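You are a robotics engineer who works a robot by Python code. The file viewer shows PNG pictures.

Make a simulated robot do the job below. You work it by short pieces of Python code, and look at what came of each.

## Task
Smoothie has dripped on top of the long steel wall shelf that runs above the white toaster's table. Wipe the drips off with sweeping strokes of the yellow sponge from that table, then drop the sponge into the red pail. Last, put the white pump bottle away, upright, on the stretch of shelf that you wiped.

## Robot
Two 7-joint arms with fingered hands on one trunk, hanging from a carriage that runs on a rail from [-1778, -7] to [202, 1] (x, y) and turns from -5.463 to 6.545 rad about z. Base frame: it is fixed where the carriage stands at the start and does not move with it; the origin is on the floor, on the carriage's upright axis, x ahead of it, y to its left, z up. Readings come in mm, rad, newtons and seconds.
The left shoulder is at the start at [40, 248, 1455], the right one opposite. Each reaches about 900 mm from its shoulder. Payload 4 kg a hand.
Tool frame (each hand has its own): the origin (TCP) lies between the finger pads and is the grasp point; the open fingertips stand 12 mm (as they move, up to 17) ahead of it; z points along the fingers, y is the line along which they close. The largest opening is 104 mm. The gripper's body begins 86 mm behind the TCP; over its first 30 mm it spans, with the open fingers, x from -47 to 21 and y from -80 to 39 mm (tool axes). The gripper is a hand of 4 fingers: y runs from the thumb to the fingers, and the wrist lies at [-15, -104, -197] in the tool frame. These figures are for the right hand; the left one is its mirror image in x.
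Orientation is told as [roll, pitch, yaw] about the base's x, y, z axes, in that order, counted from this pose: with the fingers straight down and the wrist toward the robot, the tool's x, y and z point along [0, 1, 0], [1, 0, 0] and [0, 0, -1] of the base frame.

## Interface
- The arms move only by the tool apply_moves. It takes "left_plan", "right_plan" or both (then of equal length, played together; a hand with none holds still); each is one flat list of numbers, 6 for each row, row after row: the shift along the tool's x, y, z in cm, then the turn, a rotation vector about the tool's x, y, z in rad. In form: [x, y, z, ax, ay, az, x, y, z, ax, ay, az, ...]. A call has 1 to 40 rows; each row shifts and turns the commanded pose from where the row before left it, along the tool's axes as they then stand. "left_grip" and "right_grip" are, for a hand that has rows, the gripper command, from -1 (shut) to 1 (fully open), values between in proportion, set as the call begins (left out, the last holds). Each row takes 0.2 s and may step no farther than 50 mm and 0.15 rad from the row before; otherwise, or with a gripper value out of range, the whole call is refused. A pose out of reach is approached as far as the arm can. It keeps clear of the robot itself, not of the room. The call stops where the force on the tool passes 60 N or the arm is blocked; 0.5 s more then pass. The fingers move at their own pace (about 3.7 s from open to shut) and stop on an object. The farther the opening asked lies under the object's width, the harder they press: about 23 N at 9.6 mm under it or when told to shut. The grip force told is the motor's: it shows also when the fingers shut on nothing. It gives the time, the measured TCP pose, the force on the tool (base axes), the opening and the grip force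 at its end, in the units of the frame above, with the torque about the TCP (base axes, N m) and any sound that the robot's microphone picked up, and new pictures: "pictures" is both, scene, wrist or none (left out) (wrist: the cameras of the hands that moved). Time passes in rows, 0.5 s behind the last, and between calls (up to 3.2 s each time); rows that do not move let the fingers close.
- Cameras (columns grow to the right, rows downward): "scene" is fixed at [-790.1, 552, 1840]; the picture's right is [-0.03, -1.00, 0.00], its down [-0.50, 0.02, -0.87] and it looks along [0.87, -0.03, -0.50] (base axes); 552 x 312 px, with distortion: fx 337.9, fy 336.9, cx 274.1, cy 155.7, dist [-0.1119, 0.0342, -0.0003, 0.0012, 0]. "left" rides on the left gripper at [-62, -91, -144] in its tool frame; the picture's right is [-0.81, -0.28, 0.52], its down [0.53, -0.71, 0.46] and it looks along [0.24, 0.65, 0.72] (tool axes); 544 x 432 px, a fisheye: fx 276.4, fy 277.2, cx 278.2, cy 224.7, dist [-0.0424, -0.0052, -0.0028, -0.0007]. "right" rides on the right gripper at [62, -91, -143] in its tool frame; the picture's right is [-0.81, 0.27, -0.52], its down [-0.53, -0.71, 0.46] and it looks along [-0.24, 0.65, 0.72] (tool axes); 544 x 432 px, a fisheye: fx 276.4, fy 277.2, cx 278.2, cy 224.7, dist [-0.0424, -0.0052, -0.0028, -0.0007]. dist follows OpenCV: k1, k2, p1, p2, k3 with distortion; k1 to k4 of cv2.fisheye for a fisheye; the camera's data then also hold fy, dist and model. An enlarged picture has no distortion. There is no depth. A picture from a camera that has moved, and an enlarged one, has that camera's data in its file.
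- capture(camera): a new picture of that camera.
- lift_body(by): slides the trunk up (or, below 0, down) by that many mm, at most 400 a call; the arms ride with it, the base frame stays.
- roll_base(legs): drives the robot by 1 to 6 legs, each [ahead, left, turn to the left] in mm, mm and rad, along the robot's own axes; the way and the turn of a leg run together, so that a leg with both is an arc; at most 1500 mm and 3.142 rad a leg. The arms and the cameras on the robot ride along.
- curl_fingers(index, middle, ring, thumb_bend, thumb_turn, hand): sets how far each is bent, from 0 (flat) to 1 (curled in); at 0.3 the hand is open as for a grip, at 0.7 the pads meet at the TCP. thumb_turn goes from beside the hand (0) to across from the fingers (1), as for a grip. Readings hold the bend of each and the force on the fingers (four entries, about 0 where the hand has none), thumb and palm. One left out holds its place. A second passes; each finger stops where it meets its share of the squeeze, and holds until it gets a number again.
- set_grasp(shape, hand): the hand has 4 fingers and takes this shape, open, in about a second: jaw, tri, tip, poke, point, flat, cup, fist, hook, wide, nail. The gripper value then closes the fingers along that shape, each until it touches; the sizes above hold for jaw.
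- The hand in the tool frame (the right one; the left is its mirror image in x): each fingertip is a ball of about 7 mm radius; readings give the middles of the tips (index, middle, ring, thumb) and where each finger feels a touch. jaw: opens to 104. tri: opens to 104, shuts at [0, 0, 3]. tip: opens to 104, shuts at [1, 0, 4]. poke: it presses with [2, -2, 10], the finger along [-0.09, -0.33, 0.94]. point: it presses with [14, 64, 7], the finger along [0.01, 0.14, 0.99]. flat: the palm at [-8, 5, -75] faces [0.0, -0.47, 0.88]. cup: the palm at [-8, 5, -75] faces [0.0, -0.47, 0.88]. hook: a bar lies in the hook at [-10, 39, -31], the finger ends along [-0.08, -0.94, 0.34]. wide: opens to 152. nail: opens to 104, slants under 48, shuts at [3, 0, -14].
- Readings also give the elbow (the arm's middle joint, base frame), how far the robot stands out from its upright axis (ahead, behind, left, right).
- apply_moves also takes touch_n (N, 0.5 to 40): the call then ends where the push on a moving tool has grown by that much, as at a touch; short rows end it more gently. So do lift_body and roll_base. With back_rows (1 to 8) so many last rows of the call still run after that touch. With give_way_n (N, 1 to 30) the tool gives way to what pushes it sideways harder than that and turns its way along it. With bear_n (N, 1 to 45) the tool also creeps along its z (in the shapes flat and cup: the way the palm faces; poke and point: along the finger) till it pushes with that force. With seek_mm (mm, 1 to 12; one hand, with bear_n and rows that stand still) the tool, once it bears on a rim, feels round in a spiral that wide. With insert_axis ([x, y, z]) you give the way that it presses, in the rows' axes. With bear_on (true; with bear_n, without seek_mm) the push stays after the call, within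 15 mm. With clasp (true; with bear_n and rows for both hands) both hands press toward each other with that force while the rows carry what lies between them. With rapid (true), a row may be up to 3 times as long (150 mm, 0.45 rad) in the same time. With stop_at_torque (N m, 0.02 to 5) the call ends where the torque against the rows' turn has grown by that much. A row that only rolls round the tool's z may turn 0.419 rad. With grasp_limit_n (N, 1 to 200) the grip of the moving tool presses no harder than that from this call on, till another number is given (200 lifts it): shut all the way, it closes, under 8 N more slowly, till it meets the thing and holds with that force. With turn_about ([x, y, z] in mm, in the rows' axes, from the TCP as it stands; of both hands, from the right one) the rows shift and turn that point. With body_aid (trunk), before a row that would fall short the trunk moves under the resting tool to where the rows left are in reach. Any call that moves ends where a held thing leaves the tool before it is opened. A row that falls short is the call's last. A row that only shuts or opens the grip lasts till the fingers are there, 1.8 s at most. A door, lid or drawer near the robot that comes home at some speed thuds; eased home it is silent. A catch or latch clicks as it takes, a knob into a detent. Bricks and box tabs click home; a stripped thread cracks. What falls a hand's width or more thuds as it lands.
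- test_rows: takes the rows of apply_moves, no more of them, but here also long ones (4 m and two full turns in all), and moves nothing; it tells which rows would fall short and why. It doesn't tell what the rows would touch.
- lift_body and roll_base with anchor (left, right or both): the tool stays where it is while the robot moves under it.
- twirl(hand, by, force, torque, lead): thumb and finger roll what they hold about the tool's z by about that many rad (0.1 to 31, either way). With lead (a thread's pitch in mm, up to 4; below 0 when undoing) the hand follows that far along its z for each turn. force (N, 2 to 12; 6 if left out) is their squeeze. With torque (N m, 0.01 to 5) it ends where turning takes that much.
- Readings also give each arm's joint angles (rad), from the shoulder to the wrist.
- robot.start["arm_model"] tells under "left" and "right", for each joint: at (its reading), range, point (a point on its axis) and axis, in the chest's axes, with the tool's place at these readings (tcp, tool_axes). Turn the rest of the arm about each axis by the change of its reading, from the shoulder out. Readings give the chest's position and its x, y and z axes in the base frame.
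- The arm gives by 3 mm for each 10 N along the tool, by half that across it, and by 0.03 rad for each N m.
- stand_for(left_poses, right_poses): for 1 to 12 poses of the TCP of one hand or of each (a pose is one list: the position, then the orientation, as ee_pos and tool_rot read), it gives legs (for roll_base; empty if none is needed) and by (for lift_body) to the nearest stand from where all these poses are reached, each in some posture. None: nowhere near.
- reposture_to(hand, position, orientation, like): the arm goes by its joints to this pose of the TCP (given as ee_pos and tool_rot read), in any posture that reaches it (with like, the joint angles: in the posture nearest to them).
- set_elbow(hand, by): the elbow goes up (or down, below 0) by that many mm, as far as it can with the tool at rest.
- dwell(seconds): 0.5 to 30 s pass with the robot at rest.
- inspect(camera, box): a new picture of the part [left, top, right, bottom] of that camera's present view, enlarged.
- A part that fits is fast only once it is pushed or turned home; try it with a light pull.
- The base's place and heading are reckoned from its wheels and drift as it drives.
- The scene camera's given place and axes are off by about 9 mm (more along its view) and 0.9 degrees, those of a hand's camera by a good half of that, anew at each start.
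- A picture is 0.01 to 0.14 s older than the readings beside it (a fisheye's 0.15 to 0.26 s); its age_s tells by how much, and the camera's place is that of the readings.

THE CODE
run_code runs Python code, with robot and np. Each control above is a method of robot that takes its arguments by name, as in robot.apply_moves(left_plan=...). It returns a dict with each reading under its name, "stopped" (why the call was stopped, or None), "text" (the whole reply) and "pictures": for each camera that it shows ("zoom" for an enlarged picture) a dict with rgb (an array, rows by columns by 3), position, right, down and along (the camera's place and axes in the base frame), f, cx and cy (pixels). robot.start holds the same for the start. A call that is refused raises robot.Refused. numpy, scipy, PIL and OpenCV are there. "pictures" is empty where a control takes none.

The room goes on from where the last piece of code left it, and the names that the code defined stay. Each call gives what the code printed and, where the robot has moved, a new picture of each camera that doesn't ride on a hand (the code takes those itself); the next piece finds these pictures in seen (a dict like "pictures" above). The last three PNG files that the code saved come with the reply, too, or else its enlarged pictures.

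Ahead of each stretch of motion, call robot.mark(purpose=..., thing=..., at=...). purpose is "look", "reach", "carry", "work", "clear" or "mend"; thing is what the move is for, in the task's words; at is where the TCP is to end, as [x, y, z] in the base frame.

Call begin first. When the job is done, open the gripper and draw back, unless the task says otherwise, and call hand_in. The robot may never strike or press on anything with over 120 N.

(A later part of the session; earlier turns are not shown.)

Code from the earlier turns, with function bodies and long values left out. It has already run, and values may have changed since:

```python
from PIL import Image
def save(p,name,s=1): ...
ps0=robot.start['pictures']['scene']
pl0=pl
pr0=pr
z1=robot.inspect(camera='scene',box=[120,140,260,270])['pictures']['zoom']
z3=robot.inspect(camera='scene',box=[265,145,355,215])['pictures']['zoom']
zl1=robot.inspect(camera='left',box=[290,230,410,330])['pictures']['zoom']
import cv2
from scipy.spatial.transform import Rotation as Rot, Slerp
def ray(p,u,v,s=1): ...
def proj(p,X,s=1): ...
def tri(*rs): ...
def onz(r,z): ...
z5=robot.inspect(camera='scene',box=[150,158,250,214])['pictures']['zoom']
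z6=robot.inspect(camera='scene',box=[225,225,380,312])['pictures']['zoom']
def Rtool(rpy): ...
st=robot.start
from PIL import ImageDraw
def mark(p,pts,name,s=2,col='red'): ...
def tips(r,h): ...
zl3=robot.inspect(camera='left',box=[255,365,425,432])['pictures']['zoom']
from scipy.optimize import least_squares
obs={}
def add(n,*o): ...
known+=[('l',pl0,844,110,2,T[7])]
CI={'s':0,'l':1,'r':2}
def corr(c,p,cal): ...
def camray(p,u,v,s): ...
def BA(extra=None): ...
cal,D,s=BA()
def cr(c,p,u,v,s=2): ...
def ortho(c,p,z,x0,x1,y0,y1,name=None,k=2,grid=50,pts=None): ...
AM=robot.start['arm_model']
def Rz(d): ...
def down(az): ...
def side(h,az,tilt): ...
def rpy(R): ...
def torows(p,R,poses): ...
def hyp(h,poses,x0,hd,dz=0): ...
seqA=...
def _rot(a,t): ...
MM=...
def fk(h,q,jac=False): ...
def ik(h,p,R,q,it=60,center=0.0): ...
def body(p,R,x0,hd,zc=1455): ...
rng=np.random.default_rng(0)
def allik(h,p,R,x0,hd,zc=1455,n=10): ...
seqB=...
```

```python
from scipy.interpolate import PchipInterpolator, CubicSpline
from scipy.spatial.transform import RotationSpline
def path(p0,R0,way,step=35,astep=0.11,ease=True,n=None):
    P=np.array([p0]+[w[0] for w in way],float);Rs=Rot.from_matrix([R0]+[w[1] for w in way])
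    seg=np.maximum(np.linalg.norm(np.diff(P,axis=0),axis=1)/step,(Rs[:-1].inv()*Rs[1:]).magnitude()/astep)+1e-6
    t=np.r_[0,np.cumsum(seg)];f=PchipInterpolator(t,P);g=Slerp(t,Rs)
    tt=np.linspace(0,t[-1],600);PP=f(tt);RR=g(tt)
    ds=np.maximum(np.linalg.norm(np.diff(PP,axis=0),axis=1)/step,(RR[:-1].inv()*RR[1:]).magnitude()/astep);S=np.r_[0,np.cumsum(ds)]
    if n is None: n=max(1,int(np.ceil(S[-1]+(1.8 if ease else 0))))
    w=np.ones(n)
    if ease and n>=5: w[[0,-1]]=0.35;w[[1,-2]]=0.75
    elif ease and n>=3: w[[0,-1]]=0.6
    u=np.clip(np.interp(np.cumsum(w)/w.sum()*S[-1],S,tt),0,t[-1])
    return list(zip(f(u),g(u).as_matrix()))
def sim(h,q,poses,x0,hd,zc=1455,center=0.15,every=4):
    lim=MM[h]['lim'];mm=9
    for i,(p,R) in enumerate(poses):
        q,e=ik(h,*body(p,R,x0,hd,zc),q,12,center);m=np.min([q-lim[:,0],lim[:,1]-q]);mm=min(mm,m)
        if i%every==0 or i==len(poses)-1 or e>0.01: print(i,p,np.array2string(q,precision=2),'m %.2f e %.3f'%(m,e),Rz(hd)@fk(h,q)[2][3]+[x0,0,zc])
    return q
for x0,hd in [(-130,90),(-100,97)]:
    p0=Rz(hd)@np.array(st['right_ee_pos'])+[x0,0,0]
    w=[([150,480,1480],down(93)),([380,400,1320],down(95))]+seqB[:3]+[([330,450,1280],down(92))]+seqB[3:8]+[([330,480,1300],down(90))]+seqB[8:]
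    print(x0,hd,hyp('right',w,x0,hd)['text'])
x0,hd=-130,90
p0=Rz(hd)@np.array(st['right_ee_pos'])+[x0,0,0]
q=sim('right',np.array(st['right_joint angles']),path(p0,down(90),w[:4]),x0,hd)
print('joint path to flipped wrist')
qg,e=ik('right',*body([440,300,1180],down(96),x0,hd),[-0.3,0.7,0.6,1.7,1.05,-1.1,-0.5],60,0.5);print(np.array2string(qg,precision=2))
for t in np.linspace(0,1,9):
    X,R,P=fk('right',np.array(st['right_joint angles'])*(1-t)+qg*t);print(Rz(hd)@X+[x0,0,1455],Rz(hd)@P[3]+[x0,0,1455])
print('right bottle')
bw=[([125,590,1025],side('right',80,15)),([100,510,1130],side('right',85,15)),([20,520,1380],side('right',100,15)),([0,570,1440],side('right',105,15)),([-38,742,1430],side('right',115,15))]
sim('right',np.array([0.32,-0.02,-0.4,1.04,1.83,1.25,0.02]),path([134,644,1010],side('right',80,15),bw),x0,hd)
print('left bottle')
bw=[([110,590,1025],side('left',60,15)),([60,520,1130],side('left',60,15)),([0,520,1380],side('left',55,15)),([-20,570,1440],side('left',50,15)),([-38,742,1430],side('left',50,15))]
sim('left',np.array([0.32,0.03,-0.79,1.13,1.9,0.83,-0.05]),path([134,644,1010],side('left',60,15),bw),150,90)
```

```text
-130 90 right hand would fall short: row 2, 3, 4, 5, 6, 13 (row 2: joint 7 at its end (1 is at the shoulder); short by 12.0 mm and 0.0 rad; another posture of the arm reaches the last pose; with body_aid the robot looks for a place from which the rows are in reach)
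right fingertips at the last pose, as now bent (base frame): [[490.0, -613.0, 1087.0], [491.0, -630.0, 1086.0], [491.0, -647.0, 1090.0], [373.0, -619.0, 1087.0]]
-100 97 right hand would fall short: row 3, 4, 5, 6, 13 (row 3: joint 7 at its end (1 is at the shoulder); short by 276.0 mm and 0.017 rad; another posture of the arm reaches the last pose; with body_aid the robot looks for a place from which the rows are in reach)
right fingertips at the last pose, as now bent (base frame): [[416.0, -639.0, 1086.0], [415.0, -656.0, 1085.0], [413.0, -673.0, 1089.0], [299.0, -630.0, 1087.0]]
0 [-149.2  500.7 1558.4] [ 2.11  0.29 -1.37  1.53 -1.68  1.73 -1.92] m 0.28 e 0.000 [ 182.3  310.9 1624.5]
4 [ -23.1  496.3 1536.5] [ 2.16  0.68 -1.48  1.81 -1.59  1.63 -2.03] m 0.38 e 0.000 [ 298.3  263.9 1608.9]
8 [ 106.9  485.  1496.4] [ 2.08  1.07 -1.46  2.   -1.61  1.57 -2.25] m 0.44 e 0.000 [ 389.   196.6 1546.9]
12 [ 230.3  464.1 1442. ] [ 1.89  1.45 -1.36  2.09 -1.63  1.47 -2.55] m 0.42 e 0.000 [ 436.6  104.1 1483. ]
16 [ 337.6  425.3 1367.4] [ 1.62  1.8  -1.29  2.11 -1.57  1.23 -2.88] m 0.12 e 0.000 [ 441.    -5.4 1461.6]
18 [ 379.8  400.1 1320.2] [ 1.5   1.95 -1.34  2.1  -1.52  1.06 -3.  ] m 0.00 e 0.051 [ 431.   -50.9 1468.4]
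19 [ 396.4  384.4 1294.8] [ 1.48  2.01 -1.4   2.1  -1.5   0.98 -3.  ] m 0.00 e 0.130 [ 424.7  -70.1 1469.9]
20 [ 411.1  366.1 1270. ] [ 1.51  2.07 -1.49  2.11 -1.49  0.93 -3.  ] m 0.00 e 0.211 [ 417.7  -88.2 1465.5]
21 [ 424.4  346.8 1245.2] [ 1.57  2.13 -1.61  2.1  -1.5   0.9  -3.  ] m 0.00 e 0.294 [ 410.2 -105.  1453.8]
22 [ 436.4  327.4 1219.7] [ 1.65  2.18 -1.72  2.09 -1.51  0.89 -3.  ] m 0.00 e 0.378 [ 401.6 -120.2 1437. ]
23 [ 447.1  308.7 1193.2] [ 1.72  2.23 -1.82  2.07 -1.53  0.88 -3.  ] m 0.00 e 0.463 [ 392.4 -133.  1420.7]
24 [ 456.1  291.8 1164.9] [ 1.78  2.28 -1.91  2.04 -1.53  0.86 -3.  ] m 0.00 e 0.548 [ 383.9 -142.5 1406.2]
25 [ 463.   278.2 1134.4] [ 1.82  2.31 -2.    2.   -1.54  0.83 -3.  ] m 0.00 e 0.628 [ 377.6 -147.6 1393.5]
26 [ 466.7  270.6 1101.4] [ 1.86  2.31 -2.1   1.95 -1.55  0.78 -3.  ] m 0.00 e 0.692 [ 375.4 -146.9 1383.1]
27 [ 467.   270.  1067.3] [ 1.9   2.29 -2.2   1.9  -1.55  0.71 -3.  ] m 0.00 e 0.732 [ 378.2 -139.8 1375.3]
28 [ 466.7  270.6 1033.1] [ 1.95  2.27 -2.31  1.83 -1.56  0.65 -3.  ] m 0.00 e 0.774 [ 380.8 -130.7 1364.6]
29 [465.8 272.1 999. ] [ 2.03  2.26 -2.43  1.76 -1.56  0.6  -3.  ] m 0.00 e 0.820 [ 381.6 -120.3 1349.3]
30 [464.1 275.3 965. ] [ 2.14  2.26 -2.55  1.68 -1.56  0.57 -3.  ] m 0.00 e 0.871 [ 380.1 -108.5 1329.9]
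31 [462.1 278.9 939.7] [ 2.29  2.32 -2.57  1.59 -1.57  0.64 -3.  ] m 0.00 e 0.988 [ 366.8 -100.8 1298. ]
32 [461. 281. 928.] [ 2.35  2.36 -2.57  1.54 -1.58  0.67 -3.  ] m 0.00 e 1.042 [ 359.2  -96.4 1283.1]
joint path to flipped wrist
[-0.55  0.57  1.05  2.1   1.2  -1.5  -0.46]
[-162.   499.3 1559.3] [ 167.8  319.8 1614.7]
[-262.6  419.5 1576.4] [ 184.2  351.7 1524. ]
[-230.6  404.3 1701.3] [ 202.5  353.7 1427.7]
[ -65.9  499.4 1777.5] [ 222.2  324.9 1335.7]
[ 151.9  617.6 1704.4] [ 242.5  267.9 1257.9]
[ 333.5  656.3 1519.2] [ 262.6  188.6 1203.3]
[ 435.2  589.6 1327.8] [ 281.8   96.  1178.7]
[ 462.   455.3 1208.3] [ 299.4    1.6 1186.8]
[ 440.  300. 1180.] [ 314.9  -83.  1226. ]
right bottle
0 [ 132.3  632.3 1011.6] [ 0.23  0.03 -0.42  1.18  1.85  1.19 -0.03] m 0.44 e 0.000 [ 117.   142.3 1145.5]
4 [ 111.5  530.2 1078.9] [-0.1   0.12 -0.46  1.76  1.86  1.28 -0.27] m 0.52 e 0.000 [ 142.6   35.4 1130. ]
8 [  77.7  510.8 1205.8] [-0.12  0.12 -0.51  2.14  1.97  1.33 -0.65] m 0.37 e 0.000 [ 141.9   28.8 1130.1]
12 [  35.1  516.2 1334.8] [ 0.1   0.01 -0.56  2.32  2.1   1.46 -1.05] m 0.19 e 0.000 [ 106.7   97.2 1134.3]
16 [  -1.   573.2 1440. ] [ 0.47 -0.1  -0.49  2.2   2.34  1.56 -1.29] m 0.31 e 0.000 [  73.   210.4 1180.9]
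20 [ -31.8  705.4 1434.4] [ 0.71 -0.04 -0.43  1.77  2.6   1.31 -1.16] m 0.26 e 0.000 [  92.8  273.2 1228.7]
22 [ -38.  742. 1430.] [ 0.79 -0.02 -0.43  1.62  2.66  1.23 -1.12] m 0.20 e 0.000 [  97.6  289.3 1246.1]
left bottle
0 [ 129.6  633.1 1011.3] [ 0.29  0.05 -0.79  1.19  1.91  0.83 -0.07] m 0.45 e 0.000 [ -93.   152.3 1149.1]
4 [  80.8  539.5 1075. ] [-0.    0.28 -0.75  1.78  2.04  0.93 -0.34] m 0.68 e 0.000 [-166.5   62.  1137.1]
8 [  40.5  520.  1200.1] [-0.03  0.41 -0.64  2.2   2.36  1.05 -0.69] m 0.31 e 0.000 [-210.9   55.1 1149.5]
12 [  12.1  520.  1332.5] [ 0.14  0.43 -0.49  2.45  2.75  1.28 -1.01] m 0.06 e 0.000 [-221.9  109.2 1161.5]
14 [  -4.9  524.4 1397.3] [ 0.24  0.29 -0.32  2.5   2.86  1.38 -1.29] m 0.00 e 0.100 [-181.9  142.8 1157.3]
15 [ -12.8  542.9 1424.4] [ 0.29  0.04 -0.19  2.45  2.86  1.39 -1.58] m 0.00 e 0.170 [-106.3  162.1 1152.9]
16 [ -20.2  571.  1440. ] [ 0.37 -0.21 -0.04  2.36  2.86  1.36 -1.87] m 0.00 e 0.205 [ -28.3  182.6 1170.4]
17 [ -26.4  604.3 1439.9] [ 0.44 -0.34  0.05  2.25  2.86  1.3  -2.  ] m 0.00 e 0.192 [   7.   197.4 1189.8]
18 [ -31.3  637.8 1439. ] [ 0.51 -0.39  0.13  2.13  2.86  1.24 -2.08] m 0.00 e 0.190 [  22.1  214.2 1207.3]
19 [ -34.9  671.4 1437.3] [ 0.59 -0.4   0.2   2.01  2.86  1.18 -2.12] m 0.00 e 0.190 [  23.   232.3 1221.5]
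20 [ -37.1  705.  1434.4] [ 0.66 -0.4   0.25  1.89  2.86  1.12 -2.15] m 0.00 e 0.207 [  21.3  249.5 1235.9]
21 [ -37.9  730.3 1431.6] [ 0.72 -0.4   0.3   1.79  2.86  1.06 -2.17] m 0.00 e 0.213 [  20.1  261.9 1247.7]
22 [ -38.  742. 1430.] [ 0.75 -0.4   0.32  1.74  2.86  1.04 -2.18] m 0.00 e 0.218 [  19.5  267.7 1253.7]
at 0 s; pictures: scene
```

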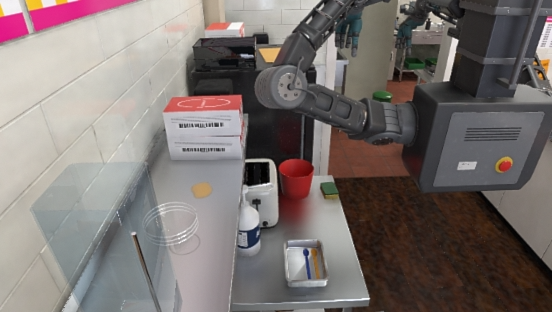

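```python
print('counter edge',[onz(cr('r',pr0,*a),z) for a in [(858,630),(845,860)] for z in (900,)], 'counter foot',[onz(cr('r',pr0,*a),0) for a in [(680,660),(640,860)]])
print('dispenser',onz(cr('s',ps0,455,760,2.5),1305))
X0=-190
qg,e=ik('right',*body([461,262,1130],down(96),X0,90),[-0.3,0.7,0.6,1.7,1.05,-1.1,-0.5],60,0.5);print(np.array2string(qg,precision=2),e)
for t in np.linspace(0,1,9):
    X,R,P=fk('right',np.array(st['right_joint angles'])*(1-t)+qg*t);print(X+[0,0,1455],P[3]+[0,0,1455])
w=[([461,281,935],down(96)),([440,270,1090],down(96)),([280,430,1300],down(92)),([60,560,1375],down(90)),([50,757,1330],down(90)),([-125,757,1330],down(90)),([0,742,1330],down(90)),([60,540,1370],down(90)),([330,480,1300],down(90)),([489,432,1090],down(90))]
q=sim('right',qg,path([461,262,1130],down(96),w),X0,90,every=6)
print('bottle')
qb,e=ik('right',*body([134,644,1010],side('right',70,15),X0,90),[0.32,-0.02,-0.4,1.04,1.83,1.25,0.02],60,0.5)
bw=[([115,590,1025],side('right',72,15)),([90,520,1130],side('right',85,15)),([30,520,1380],side('right',100,15)),([0,570,1440],side('right',100,15)),([-38,742,1430],side('right',100,15))]
q=sim('right',qb,path([134,644,1010],side('right',70,15),bw),X0,90)
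```

```text
counter edge [array([ 1185. , -1273.1,   900. ]), array([  467.2, -1343.2,   900. ])] counter foot [array([ 1318.1, -1314.3,     0. ]), array([  433.8, -1363.4,     0. ])]
dispenser [-399.1  722.  1305. ]
[-0.53  0.55  1.11  1.82  1.23 -1.47 -0.75] 1.020066726929915e-15
[ 499.3   32.  1559.3] [ 319.8 -297.8 1614.7]
[ 429.6  129.2 1583.2] [ 351.5 -313.6 1525.1]
[ 431.3   90.8 1709.8] [ 354.1 -331.5 1429.9]
[ 542.3  -88.6 1775.5] [ 326.6 -350.8 1338.4]
[ 663.2 -327.2 1676.4] [ 270.9 -370.7 1260.3]
[ 683.7 -526.6 1460. ] [ 192.7 -390.5 1204.6]
[ 585.9 -637.7 1250.1] [ 100.6 -409.2 1178.1]
[ 425.8 -668.8 1134.7] [   5.8 -426.3 1184.1]
[ 262. -651. 1130.] [ -80.4 -441.  1221.4]
0 [ 461.   263.1 1117.9] [-0.52  0.54  1.09  1.81  1.22 -1.45 -0.77] m 0.55 e 0.000 [ 247.9  -80.1 1218.6]
6 [459.5 279.5 950.6] [-0.4   0.45  0.86  1.47  1.14 -1.16 -1.04] m 0.75 e 0.000 [ 219.9  -51.8 1187.3]
12 [ 417.   286.3 1150.1] [-0.53  0.53  1.06  1.98  1.18 -1.48 -0.59] m 0.53 e 0.000 [ 246.4  -80.4 1217.6]
18 [ 308.5  404.9 1280.1] [-0.34  0.95  0.8   2.15  1.18 -1.53  0.06] m 0.36 e 0.000 [ 335.8    3.7 1288. ]
24 [ 138.8  495.2 1354.5] [-0.23  1.98  0.36  2.15  1.5  -0.96  0.83] m 0.36 e 0.000 [ 351.8   99.6 1583.6]
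30 [  55.5  658.1 1356.8] [-0.86  2.45  0.82  1.56  1.64 -0.87  0.83] m 0.12 e 0.000 [ 247.8  254.  1611.5]
32 [  53.8  725.2 1339.1] [-1.07  2.57  0.94  1.24  1.7  -0.86  0.67] m 0.00 e 0.023 [ 214.2  299.1 1576.6]
33 [  49.  757. 1330.] [-1.15  2.57  1.03  1.06  1.7  -0.89  0.58] m 0.00 e 0.197 [ 212.9  308.1 1557.1]
34 [  14.3  757.  1330. ] [-1.15  2.57  1.07  1.07  1.65 -0.91  0.66] m 0.00 e 0.300 [ 212.4  308.  1558.2]
35 [ -20.4  757.  1330. ] [-1.15  2.57  1.11  1.09  1.6  -0.93  0.73] m 0.00 e 0.409 [ 212.   307.9 1559.1]
36 [ -55.2  757.  1330. ] [-1.15  2.57  1.13  1.1   1.56 -0.96  0.8 ] m 0.00 e 0.523 [ 211.7  307.7 1560. ]
37 [ -89.9  757.  1330. ] [-1.15  2.57  1.16  1.1   1.52 -0.98  0.87] m 0.00 e 0.640 [ 211.4  307.6 1560.7]
38 [-124.6  757.  1330. ] [-1.15  2.57  1.19  1.11  1.49 -1.01  0.93] m 0.00 e 0.759 [ 211.2  307.5 1561.4]
39 [ -90.8  754.5 1330. ] [-1.15  2.57  1.17  1.12  1.51 -0.99  0.87] m 0.00 e 0.630 [ 211.3  307.6 1560.9]
40 [ -56.2  751.3 1330. ] [-1.15  2.57  1.14  1.12  1.54 -0.97  0.82] m 0.00 e 0.494 [ 211.6  307.7 1560.2]
41 [ -21.7  747.  1330. ] [-1.15  2.57  1.12  1.14  1.57 -0.95  0.76] m 0.00 e 0.352 [ 211.9  307.8 1559.5]
42 [   8.8  733.7 1331.1] [-1.15  2.57  1.09  1.2   1.57 -0.94  0.74] m 0.00 e 0.160 [ 212.1  307.9 1558.8]
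48 [  61.7  538.6 1370. ] [-0.62  2.17  0.78  2.03  1.49 -1.02  1.01] m 0.39 e 0.000 [ 313.1  175.2 1606.7]
54 [ 258.7  493.2 1327.8] [-0.14  1.48  0.39  2.01  1.33 -1.24  0.43] m 0.51 e 0.000 [ 382.5   65.8 1434. ]
60 [ 422.6  454.2 1213.5] [-0.27  1.05  0.63  1.7   1.2  -1.28 -0.18] m 0.73 e 0.000 [ 348.2   24.7 1306.8]
65 [ 489.  432. 1090.] [-0.23  0.92  0.55  1.4   1.2  -1.1  -0.52] m 0.90 e 0.000 [ 325.3   23.9 1268.9]
bottle
0 [ 130.1  632.9 1011.3] [ 0.28  0.01 -0.3   1.09  1.81  1.24 -0.01] m 0.41 e 0.000 [  52.2  158.7 1151.5]
4 [  99.9  536.8 1079.9] [-0.1   0.12 -0.35  1.76  1.89  1.23 -0.29] m 0.53 e 0.000 [  87.8   34.8 1130.5]
8 [  72.9  520.  1208.8] [-0.14  0.19 -0.37  2.19  2.1   1.25 -0.68] m 0.33 e 0.000 [ 108.9   22.6 1133.5]
12 [  42.6  520.  1340.3] [ 0.07  0.14 -0.38  2.41  2.31  1.42 -1.09] m 0.10 e 0.000 [  91.    90.8 1134.7]
16 [  -1.8  574.7 1440. ] [ 0.47 -0.02 -0.4   2.24  2.37  1.57 -1.29] m 0.27 e 0.000 [  38.6  211.3 1178.4]
20 [ -33.7  705.4 1434.4] [ 0.72 -0.06 -0.39  1.74  2.41  1.4  -1.09] m 0.35 e 0.000 [  28.8  274.  1230.1]
22 [ -38.  742. 1430.] [ 0.79 -0.06 -0.39  1.58  2.43  1.34 -1.03] m 0.35 e 0.000 [  28.5  290.4 1248.5]
at 0 s; pictures: none, as the robot has not moved
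```

```python
robot.mark(purpose='reach',thing='yellow sponge',at=[461,262,1130])
r=robot.reposture_to(hand='right',position=[262,-651,1130],orientation=[0,0,float(np.radians(6))],like=[float(v) for v in qg])
print(r['text']);st=r
seqC=[([461,279,1000],down(96)),([461,281,935],down(96)),([450,275,1090],down(96)),([370,440,1200],down(94)),([200,540,1340],down(92)),([40,590,1375],down(90)),([50,757,1330],down(90)),([-125,757,1330],down(90)),([0,742,1330],down(90)),([40,570,1370],down(90)),([330,500,1280],down(90)),([489,432,1090],down(90))]
for x0,hd in [(-190,90),(-240,90),(-190,85)]: print(hyp('right',seqC,x0,hd)['text'])
```

```text
time_s: 8.6
left_ee_pos: [238.7, 305.2, 1616.5]
left_tool_rot: [-0.003, -0.001, -0.003]
left_contact_force: [0.3, 0.7, -0.4]
left_wrist_torque: [0.0, 0.0, 0.0]
left_gripper_width: 103.5
left_grip_force: 0.0
left_shape: jaw
left_bend: [0.3, 0.3, 0.3, 0.3, 0.97]
left_finger forces: [0.0, 0.0, 0.0, 0.0, 0.0, 0.0]
left_fingertips: [[-5.6, 57.3, 3.3], [11.4, 58.5, 3.5], [28.0, 59.8, 0.0], [-0.2, -59.0, 1.9]]
left_joint angles: [0.73, 2.053, 0.443, 2.143, -0.876, 1.702, -2.429]
left_elbow: [-49.0, 530.5, 1592.3]
right_ee_pos: [261.5, -650.9, 1129.6]
right_tool_rot: [-0.002, -0.001, 0.105]
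right_contact_force: [0.4, -0.4, -0.8]
right_wrist_torque: [0.01, 0.03, 0.01]
right_gripper_width: 103.7
right_grip_force: 0.0
right_shape: jaw
right_bend: [0.3, 0.3, 0.3, 0.3, 0.97]
right_finger forces: [0.1, 0.0, 0.1, 0.0, 0.1, 0.1]
right_fingertips: [[5.6, 58.7, 3.1], [-11.4, 59.3, 3.4], [-27.9, 58.4, -0.7], [0.4, -59.6, 1.7]]
right_joint angles: [-0.52, 0.543, 1.114, 1.826, 1.222, -1.48, -0.759]
right_elbow: [-79.0, -441.5, 1221.1]
trunk travel left (down, up): [-577.0, 186.0]
robot x, y, heading: [-1.2, 2.1, 0.001]
stands out: [339.0, 157.0, 612.0, 732.0]
chest position: [-1.1, -0.5, 1455.8]
chest axes: [[1.0, 0.0, 0.0], [0.0, 1.0, -0.0001], [0.0, 0.0001, 1.0]]
every row is in reach
right fingertips at the last pose, as now bent (base frame): [[491.0, -673.0, 1087.0], [492.0, -690.0, 1086.0], [492.0, -707.0, 1090.0], [374.0, -679.0, 1088.0]]
every row is in reach
right fingertips at the last pose, as now bent (base frame): [[491.0, -723.0, 1087.0], [491.0, -740.0, 1086.0], [491.0, -757.0, 1090.0], [374.0, -729.0, 1088.0]]
every row is in reach
right fingertips at the last pose, as now bent (base frame): [[547.0, -628.0, 1087.0], [550.0, -645.0, 1086.0], [551.0, -662.0, 1090.0], [431.0, -644.0, 1088.0]]
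at 9 s; pictures: scene
```

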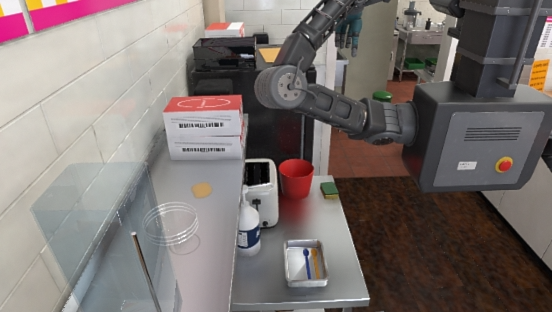

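```python
robot.mark(purpose='reach',thing='yellow sponge',at=[461,262,1130])
r=robot.roll_base(legs=[[-190,0,0],[0,0,1.571]])
print(r['text']);st=r
pl1=robot.capture(camera='left')['pictures']['left']; pr1=robot.capture(camera='right')['pictures']['right']
save(pl1,'l.png',2);save(pr1,'r.png',2)
```

```text
time_s: 14.0
left_ee_pos: [-495.0, 236.6, 1617.6]
left_tool_rot: [-0.001, -0.001, 1.575]
left_contact_force: [1.1, 1.0, 0.2]
left_wrist_torque: [-0.01, -0.02, 0.04]
left_gripper_width: 103.5
left_grip_force: 0.1
left_shape: jaw
left_bend: [0.3, 0.3, 0.3, 0.3, 0.97]
left_finger forces: [0.0, 0.1, 0.1, 0.0, 0.0, 0.1]
left_fingertips: [[-5.6, 57.3, 3.3], [11.4, 58.5, 3.5], [28.0, 59.8, 0.0], [-0.2, -59.0, 1.9]]
left_joint angles: [0.73, 2.053, 0.443, 2.143, -0.876, 1.702, -2.429]
left_elbow: [-716.9, -50.2, 1596.1]
right_ee_pos: [462.8, 263.8, 1129.9]
right_tool_rot: [0.0, -0.001, 1.68]
right_contact_force: [-0.1, 0.5, 0.2]
right_wrist_torque: [-0.02, -0.01, 0.0]
right_gripper_width: 103.7
right_grip_force: 0.1
right_shape: jaw
right_bend: [0.3, 0.3, 0.3, 0.3, 0.97]
right_finger forces: [0.1, 0.0, 0.0, 0.0, 0.0, 0.0]
right_fingertips: [[5.6, 58.7, 3.1], [-11.4, 59.3, 3.4], [-27.9, 58.4, -0.7], [0.4, -59.6, 1.7]]
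right_joint angles: [-0.52, 0.543, 1.114, 1.826, 1.222, -1.48, -0.757]
right_elbow: [250.8, -79.4, 1220.3]
trunk travel left (down, up): [-577.0, 186.0]
robot x, y, heading: [-190.1, -2.1, 1.576]
stands out: [339.0, 157.0, 612.0, 732.0]
chest position: [-189.2, -1.0, 1455.8]
chest axes: [[-0.004, 1.0, 0.0], [-1.0, -0.004, 0.0], [0.0, 0.0, 1.0]]
at 14 s; pictures: scene, l.png, r.png
```

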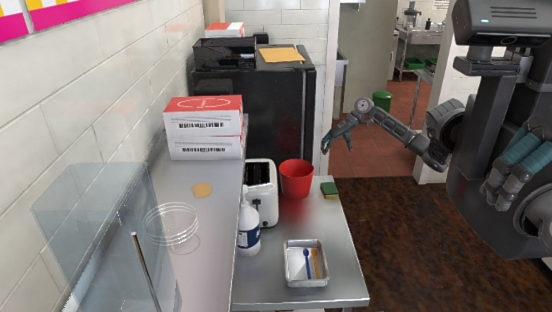

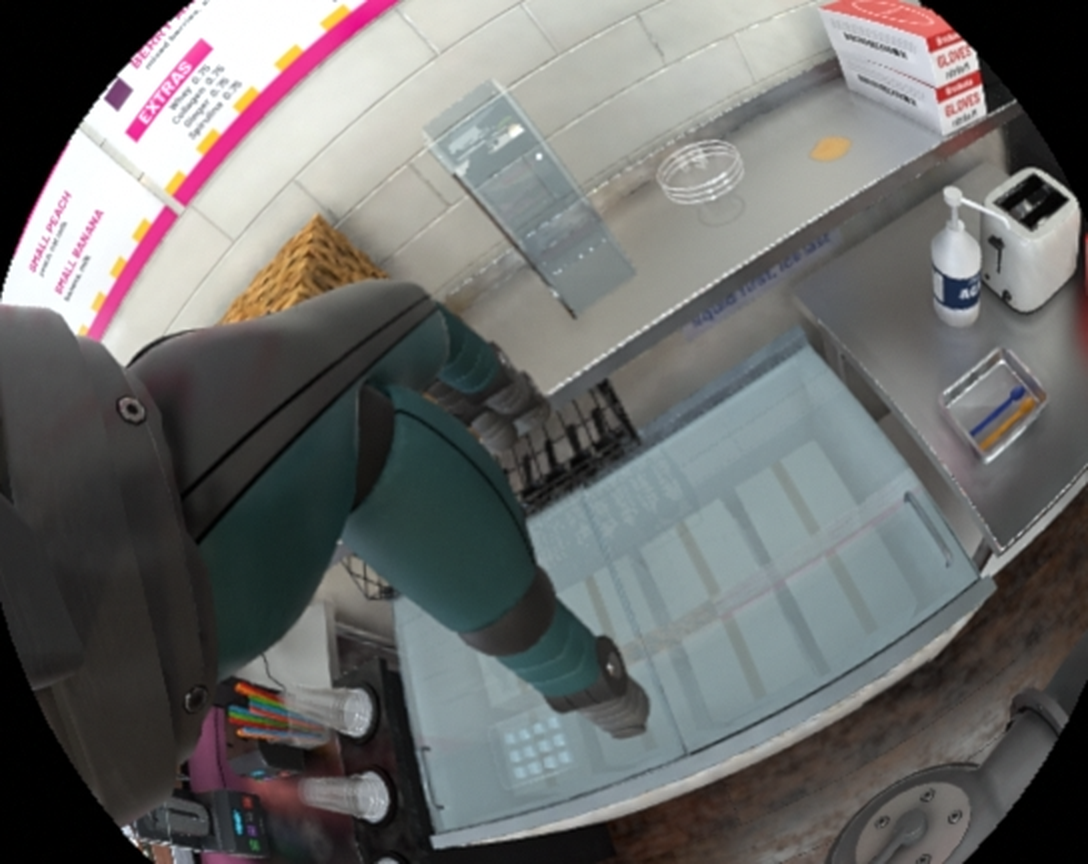

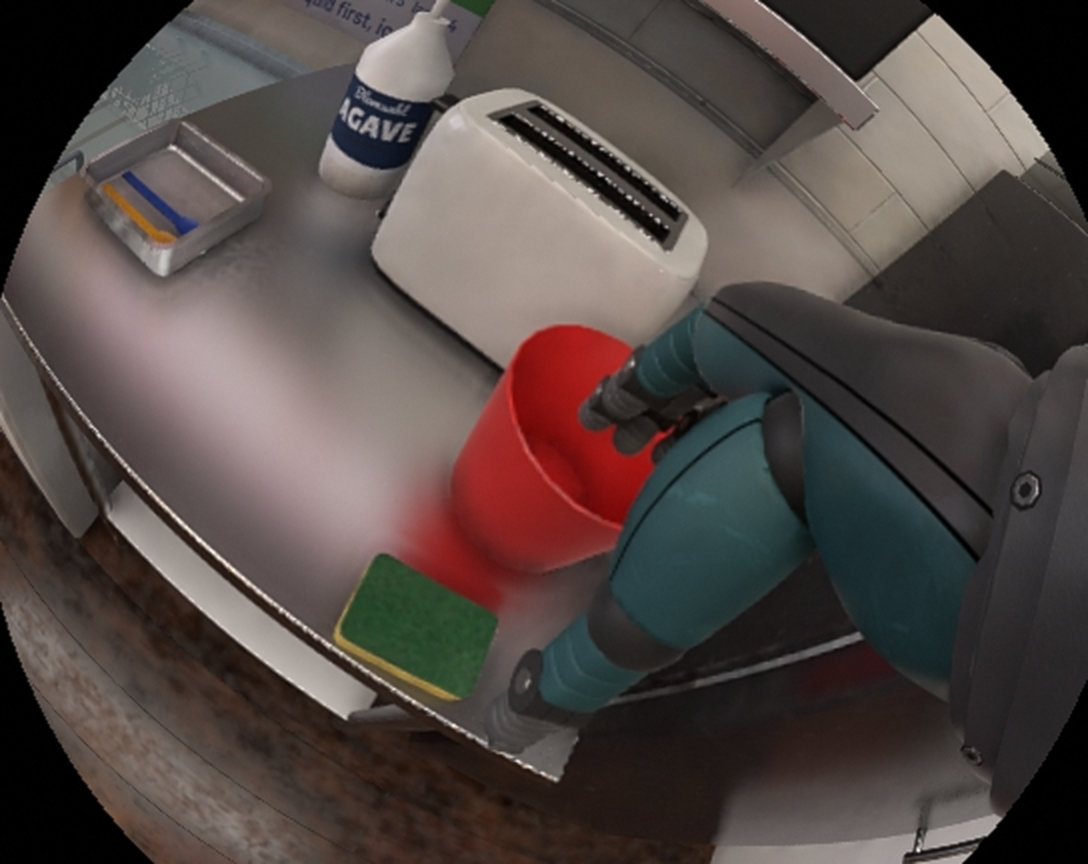

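```python
z7=robot.inspect(camera='scene',box=[305,115,365,205])['pictures']['zoom']
zr3=robot.inspect(camera='right',box=[160,265,300,395])['pictures']['zoom']
zl5=robot.inspect(camera='left',box=[325,20,500,130])['pictures']['zoom']
T1=tips(st,'right')
mark(corr('s',z7,cal),np.vstack([T1]+[D[n] for n in D]),'z1.png',2.5)
mark(corr('r',zr3,cal),np.array([D[n] for n in D]),'z2.png')
mark(corr('l',zl5,cal),np.array([D[n] for n in D]+[[-38,742,1305]]),'z3.png')
print(proj(corr('s',z7,cal),T1,2.5))
```

```text
[[589.  347.1]
 [579.  330.9]
 [572.9 307.6]
 [817.8 322.5]]
at 14 s; pictures: z1.png, z2.png, z3.png
```

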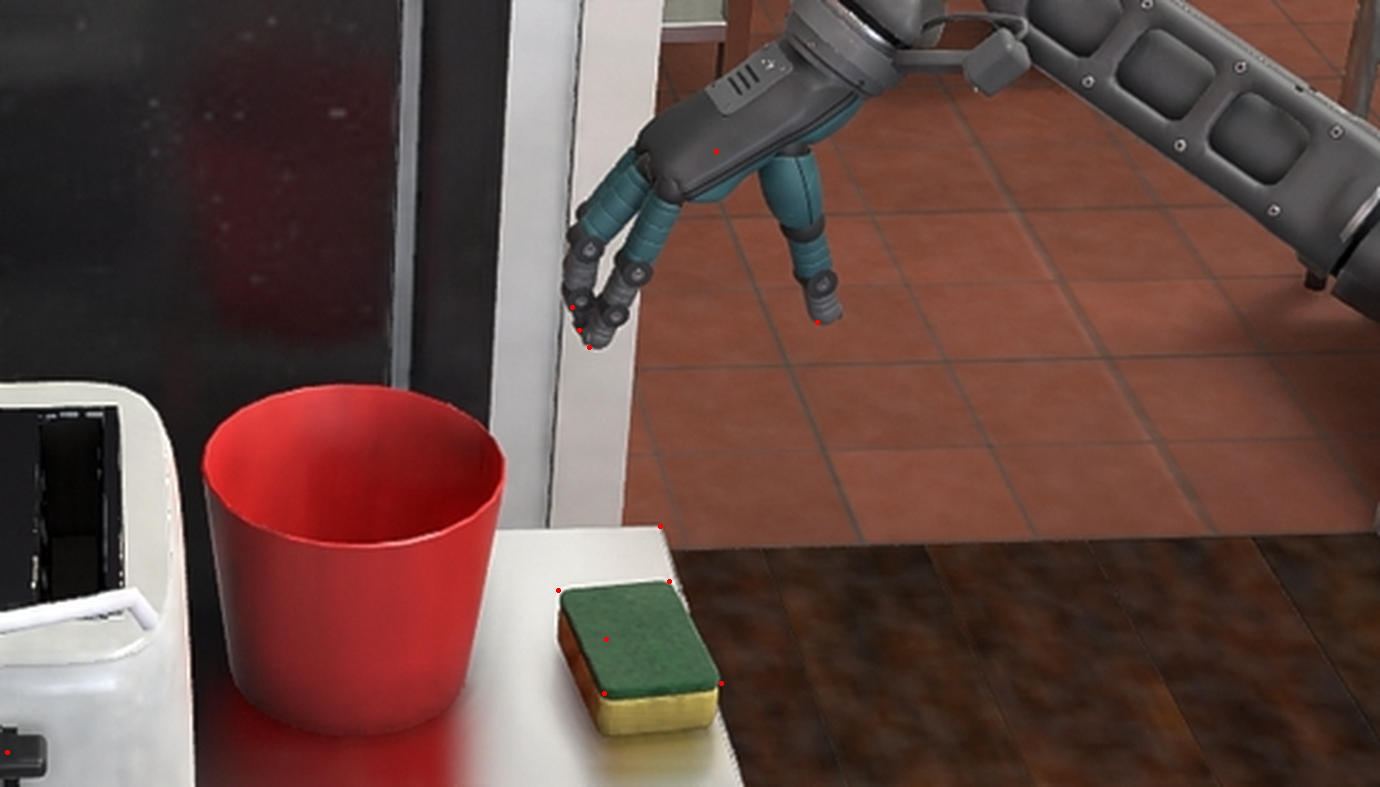

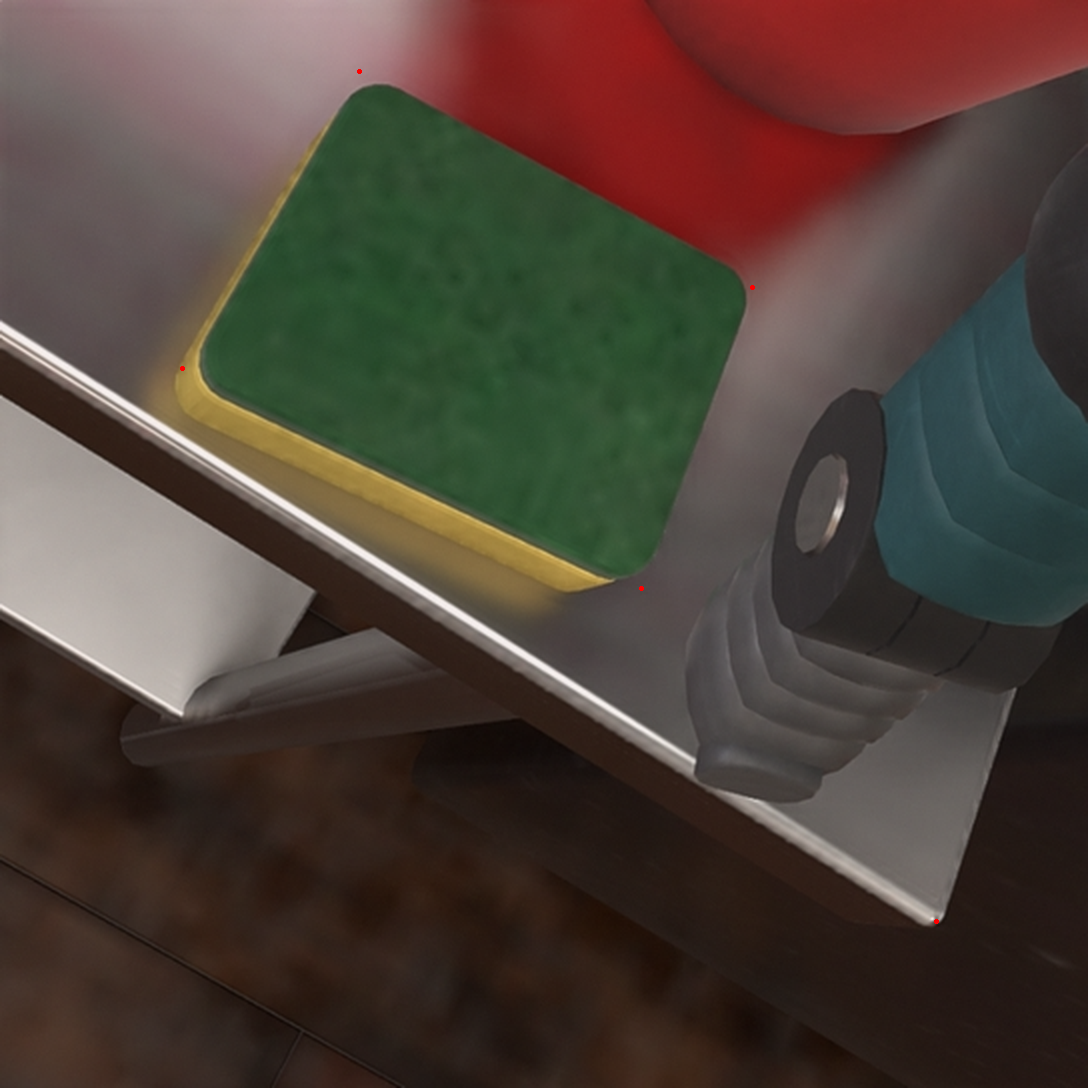

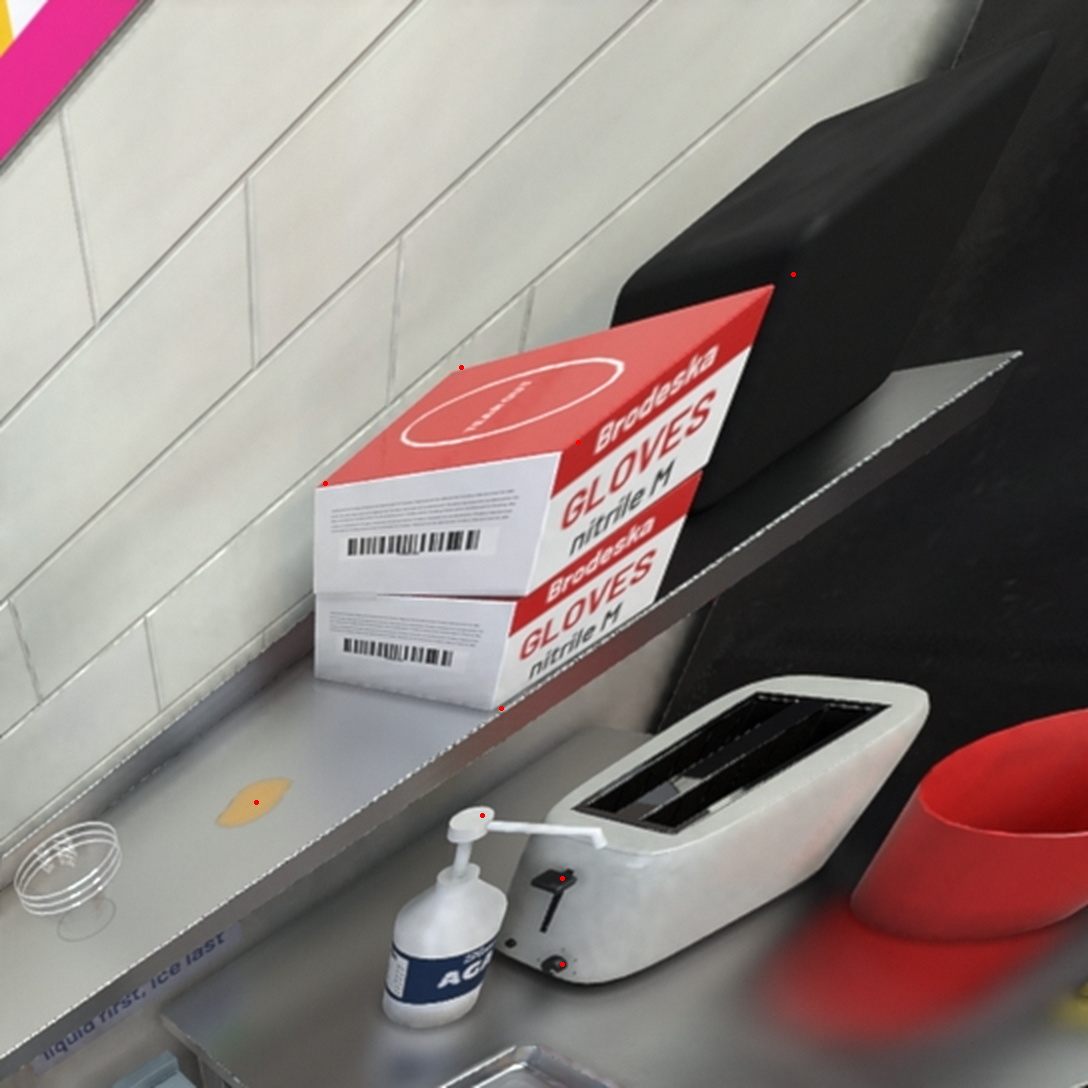

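```python
def isect(a,b,c,d):
    h=lambda p:np.r_[p,1.];x=np.cross(np.cross(h(a),h(b)),np.cross(h(c),h(d)));return x[:2]/x[2]
e1=((402,89),(730,264));e2=((743,312),(660,548));e3=((605,576),(217,389));e4=((203,345),(346,101))
for n,(a,b) in dict(sp_fi=(e1,e2),sp_fo=(e2,e3),sp_no=(e3,e4),sp_ni=(e4,e1)).items(): add(n,('r',zr3,*isect(*a,*b),2))
add('tcorner',('r',zr3,941,921,2))
for n,uv in dict(box_tbn=(316,489),box_tbf=(454,373),box_tff=(775,285),box_tfn=(560,452),box_low=(490,709),pumptop=(471,817),lever=(554,882),knob=(553,966)).items(): add(n,('l',zl5,*uv,2))
add('stain',('s',z5,577,357,2),('l',zl5,253,803,2))
add('tnear',('s',z6,1019,530,2),('l',pl1,1001,551,2))
add('box_lowb',('s',z5,241,28,2),('l',zl5,315,679,2))
known+=[('s',z7,598,336,2.5,T1[0]),('s',z7,826,309,2.5,T1[3])]
NK0=9
def isold(p): return np.allclose(p['position'],pl0['position'],atol=1) or np.allclose(p['position'],pr0['position'],atol=1)
def BA():
    names=list(obs)
    pre=[(i,CI[c]*6,*camray(p,u,v,s),max(0.0012,1.5/s/p['f']),isold(p)) for i,n in enumerate(names) for c,p,u,v,s in obs[n]]
    prek=[(X,CI[c]*6,*camray(p,u,v,s),isold(p),j<NK0) for j,(c,p,u,v,s,X) in enumerate(known)]
    X0=np.array([tri(*[ray(p,u,v,s) for c,p,u,v,s in obs[n]])[0] for n in names])
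    def res(x):
        cal=x[:18];dr=x[18:21];P=x[21:].reshape(-1,3);r=[]
        Rs={k:Rot.from_rotvec(cal[k:k+3]).as_matrix() for k in (0,6,12)};B=Rz(np.degrees(dr[2]));t=np.r_[dr[:2],0]
        for i,k,o,C,dc,sg,old in pre:
            if old: o=B@o+t;C=B@C
            d=C@Rs[k]@dc;w=P[i]-o-C@cal[k+3:k+6];L=np.linalg.norm(w);r+=list(np.cross(d,w)/np.hypot(sg*L,0.8))
        for X,k,o,C,dc,old,oldX in prek:
            if old: o=B@o+t;C=B@C
            if oldX: X=B@X+t
            d=C@Rs[k]@dc;w=X-o-C@cal[k+3:k+6];r+=list(np.cross(d,w)/2.)
        r+=list(cal/np.array([.012]*3+[7,7,9]+([.0055]*3+[3,3,4])*2))+list(dr/[4,3,.01])
        D=dict(zip(names,P))
        r+=[D['doorfoot'][2]/3,(D['sinkfoot'][2]-8)/8]
        for g in (['sp_fi','sp_fo','sp_no','sp_ni'],['box_tfn','box_tbn','box_tbf','box_tff'],['env1','env2','env3'],['tcorner','tnear'],['stain','box_low','box_lowb']):
            zz=np.array([D[n][2] for n in g]);r+=list((zz-zz.mean())/1.)
        r+=[(D['spoon_b'][2]-D['tcorner'][2]-6)/3]
        return np.array(r)
    s=least_squares(res,np.r_[np.zeros(21),X0.ravel()],loss='soft_l1',x_scale=np.r_[([.001]*3+[1]*3)*3,1,1,.001,np.ones(X0.size)],max_nfev=25)
    return s.x[:18],dict(zip(names,s.x[21:].reshape(-1,3))),s
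cal,D,s=BA()
with np.printoptions(precision=4): print(cal.reshape(3,6),s.x[18:21],s.cost)
for n in D: print(n,D[n])
print(np.mean([D[n] for n in ['sp_fi','sp_fo','sp_no','sp_ni']],0))
ortho('r',zr3,D['sp_fi'][2],380,560,200,360,'o2.png',k=5,grid=20)
```

```text
[[ -0.0034  -0.0115   0.004   -8.7158   0.6693 -14.0319]
 [  0.0024  -0.0041  -0.0005  -0.4009   3.6129   2.0355]
 [  0.0036  -0.0044   0.0008  -2.4962   0.6501   4.0233]] [-1.1038  2.344  -0.001 ] 38.20075808033435
tcorner [618.7 244.1 903.4]
sp_fi [510.8 321.8 933.6]
sp_fo [519.4 257.9 933.1]
sp_no [424.5 247.2 933. ]
sp_ni [417.2 310.8 933.3]
box_low [ 121.3  648.7 1301. ]
box_tfn [ 127.3  646.1 1469.6]
box_tbn [ 123.8  872.6 1469.3]
box_tbf [ 252.4  876.5 1469. ]
box_tff [ 256.   648.1 1469.4]
spoon_b [ 70.1 431.1 909.7]
spoon_o [ 70.  400.4 909.5]
pumptop [ 132.   651.3 1186.6]
lever [ 211.9  611.5 1062.1]
knob [218.5 580.1 942.4]
env1 [1169.6  411.6 1423.7]
env2 [ 873.6  368.5 1423.6]
env3 [1144.1  609.4 1423.5]
doorfoot [1764.7   33.    -0. ]
panel [1714.6  117.3 1177.5]
sinkfoot [3161.  -352.2 -135.8]
fr_screw [ 725.3  341.8 1412.7]
bin [2716.3 -705.8  608.4]
stain [ -40.   749.4 1300.5]
tnear [-117.5  244.   903.6]
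box_lowb [ 127.3  875.5 1300.6]
[468.  284.4 933.3]
at 14 s; pictures: o2.png
```

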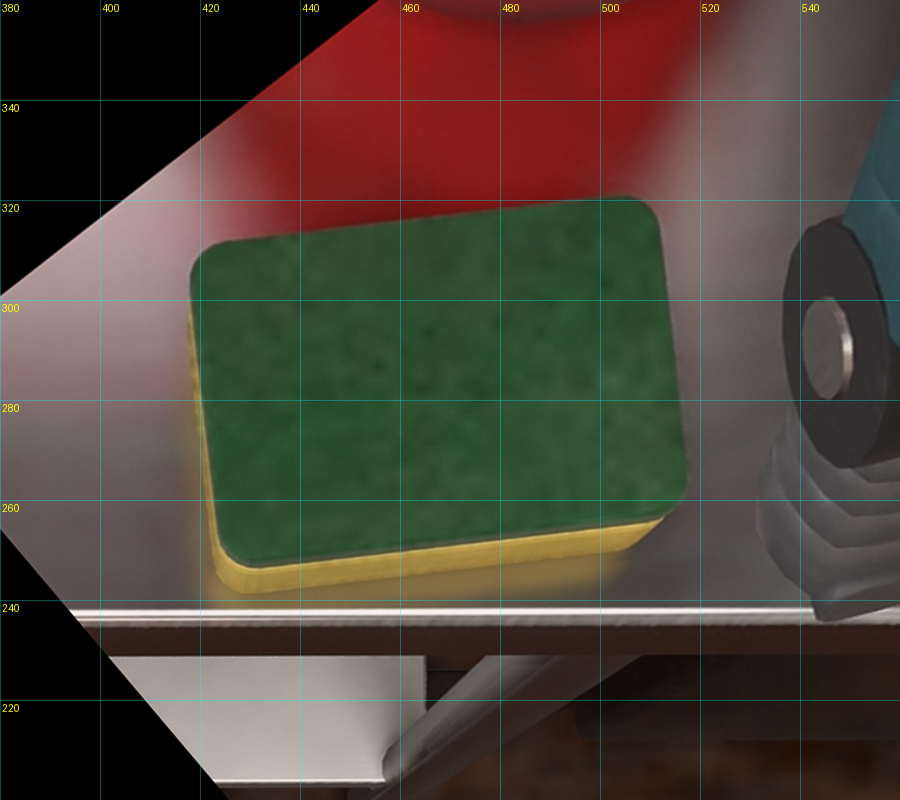

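```python
def cur(): return np.array(st['right_ee_pos'],float),Rtool(st['right_tool_rot'])
def show(r):
    print('\n'.join(l for l in r['text'].split('\n') if not l.startswith(('left_','chest axes','stands','robot x'))))
def go(way,step=35,astep=0.11,hold=0,test=False,n=None,ease=True,**kw):
    global st
    p,R=cur();rows=torows(p,R,path(p,R,way,step,astep,ease,n))+[0.]*6*hold
    t=robot.test_rows(right_plan=rows)['text']
    if test or 'every row is in reach' not in t:
        print(len(rows)//6,'rows;',t)
        if not test: raise RuntimeError('not in reach')
        return
    st=robot.apply_moves(right_plan=rows,**kw);show(st);return st
robot.mark(purpose='reach',thing='yellow sponge',at=[462,283,925])
r=go([([463,272,1040],down(96.6)),([462,282,965],down(96.6))],step=28,right_grip=0.68)
pr2=robot.capture(camera='right')['pictures']['right']
z8=robot.inspect(camera='scene',box=[300,155,360,205])['pictures']['zoom']
zr4=robot.inspect(camera='right',box=[200,170,370,370])['pictures']['zoom']
T2=tips(st,'right');print(T2)
SP=np.array([D[n] for n in ['sp_fi','sp_fo','sp_no','sp_ni']])
mark(corr('s',z8,cal),np.vstack([T2,SP]),'z1.png',2.5);mark(corr('r',zr4,cal),np.vstack([T2,SP,SP-[0,0,30]]),'z2.png')
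```

```text
time_s: 16.0
right_ee_pos: [462.0, 281.8, 968.1]
right_tool_rot: [0.002, 0.001, 1.688]
right_contact_force: [-0.1, 0.0, -0.1]
right_wrist_torque: [-0.02, 0.01, -0.01]
right_gripper_width: 86.6
right_grip_force: 0.0
right_shape: jaw
right_bend: [0.36, 0.36, 0.36, 0.37, 0.98]
right_finger forces: [0.1, 0.1, 0.1, 0.0, 0.0, 0.0]
right_fingertips: [[5.6, 51.0, 4.2], [-11.2, 51.3, 4.0], [-27.3, 50.8, -0.7], [-0.1, -52.3, 3.0]]
right_joint angles: [-0.405, 0.457, 0.88, 1.496, 1.14, -1.199, -1.025]
right_elbow: [227.0, -55.7, 1188.4]
right joints allow a turn about the tool's z of: [4.538, -2.443]
trunk travel left (down, up): [-577.0, 186.0]
chest position: [-189.2, -1.1, 1455.8]
[[450.5 331.8 963.9]
 [467.1 334.1 964. ]
 [483.2 335.4 968.7]
 [468.2 229.9 965.2]]
at 16 s; pictures: scene, z1.png, z2.png
```

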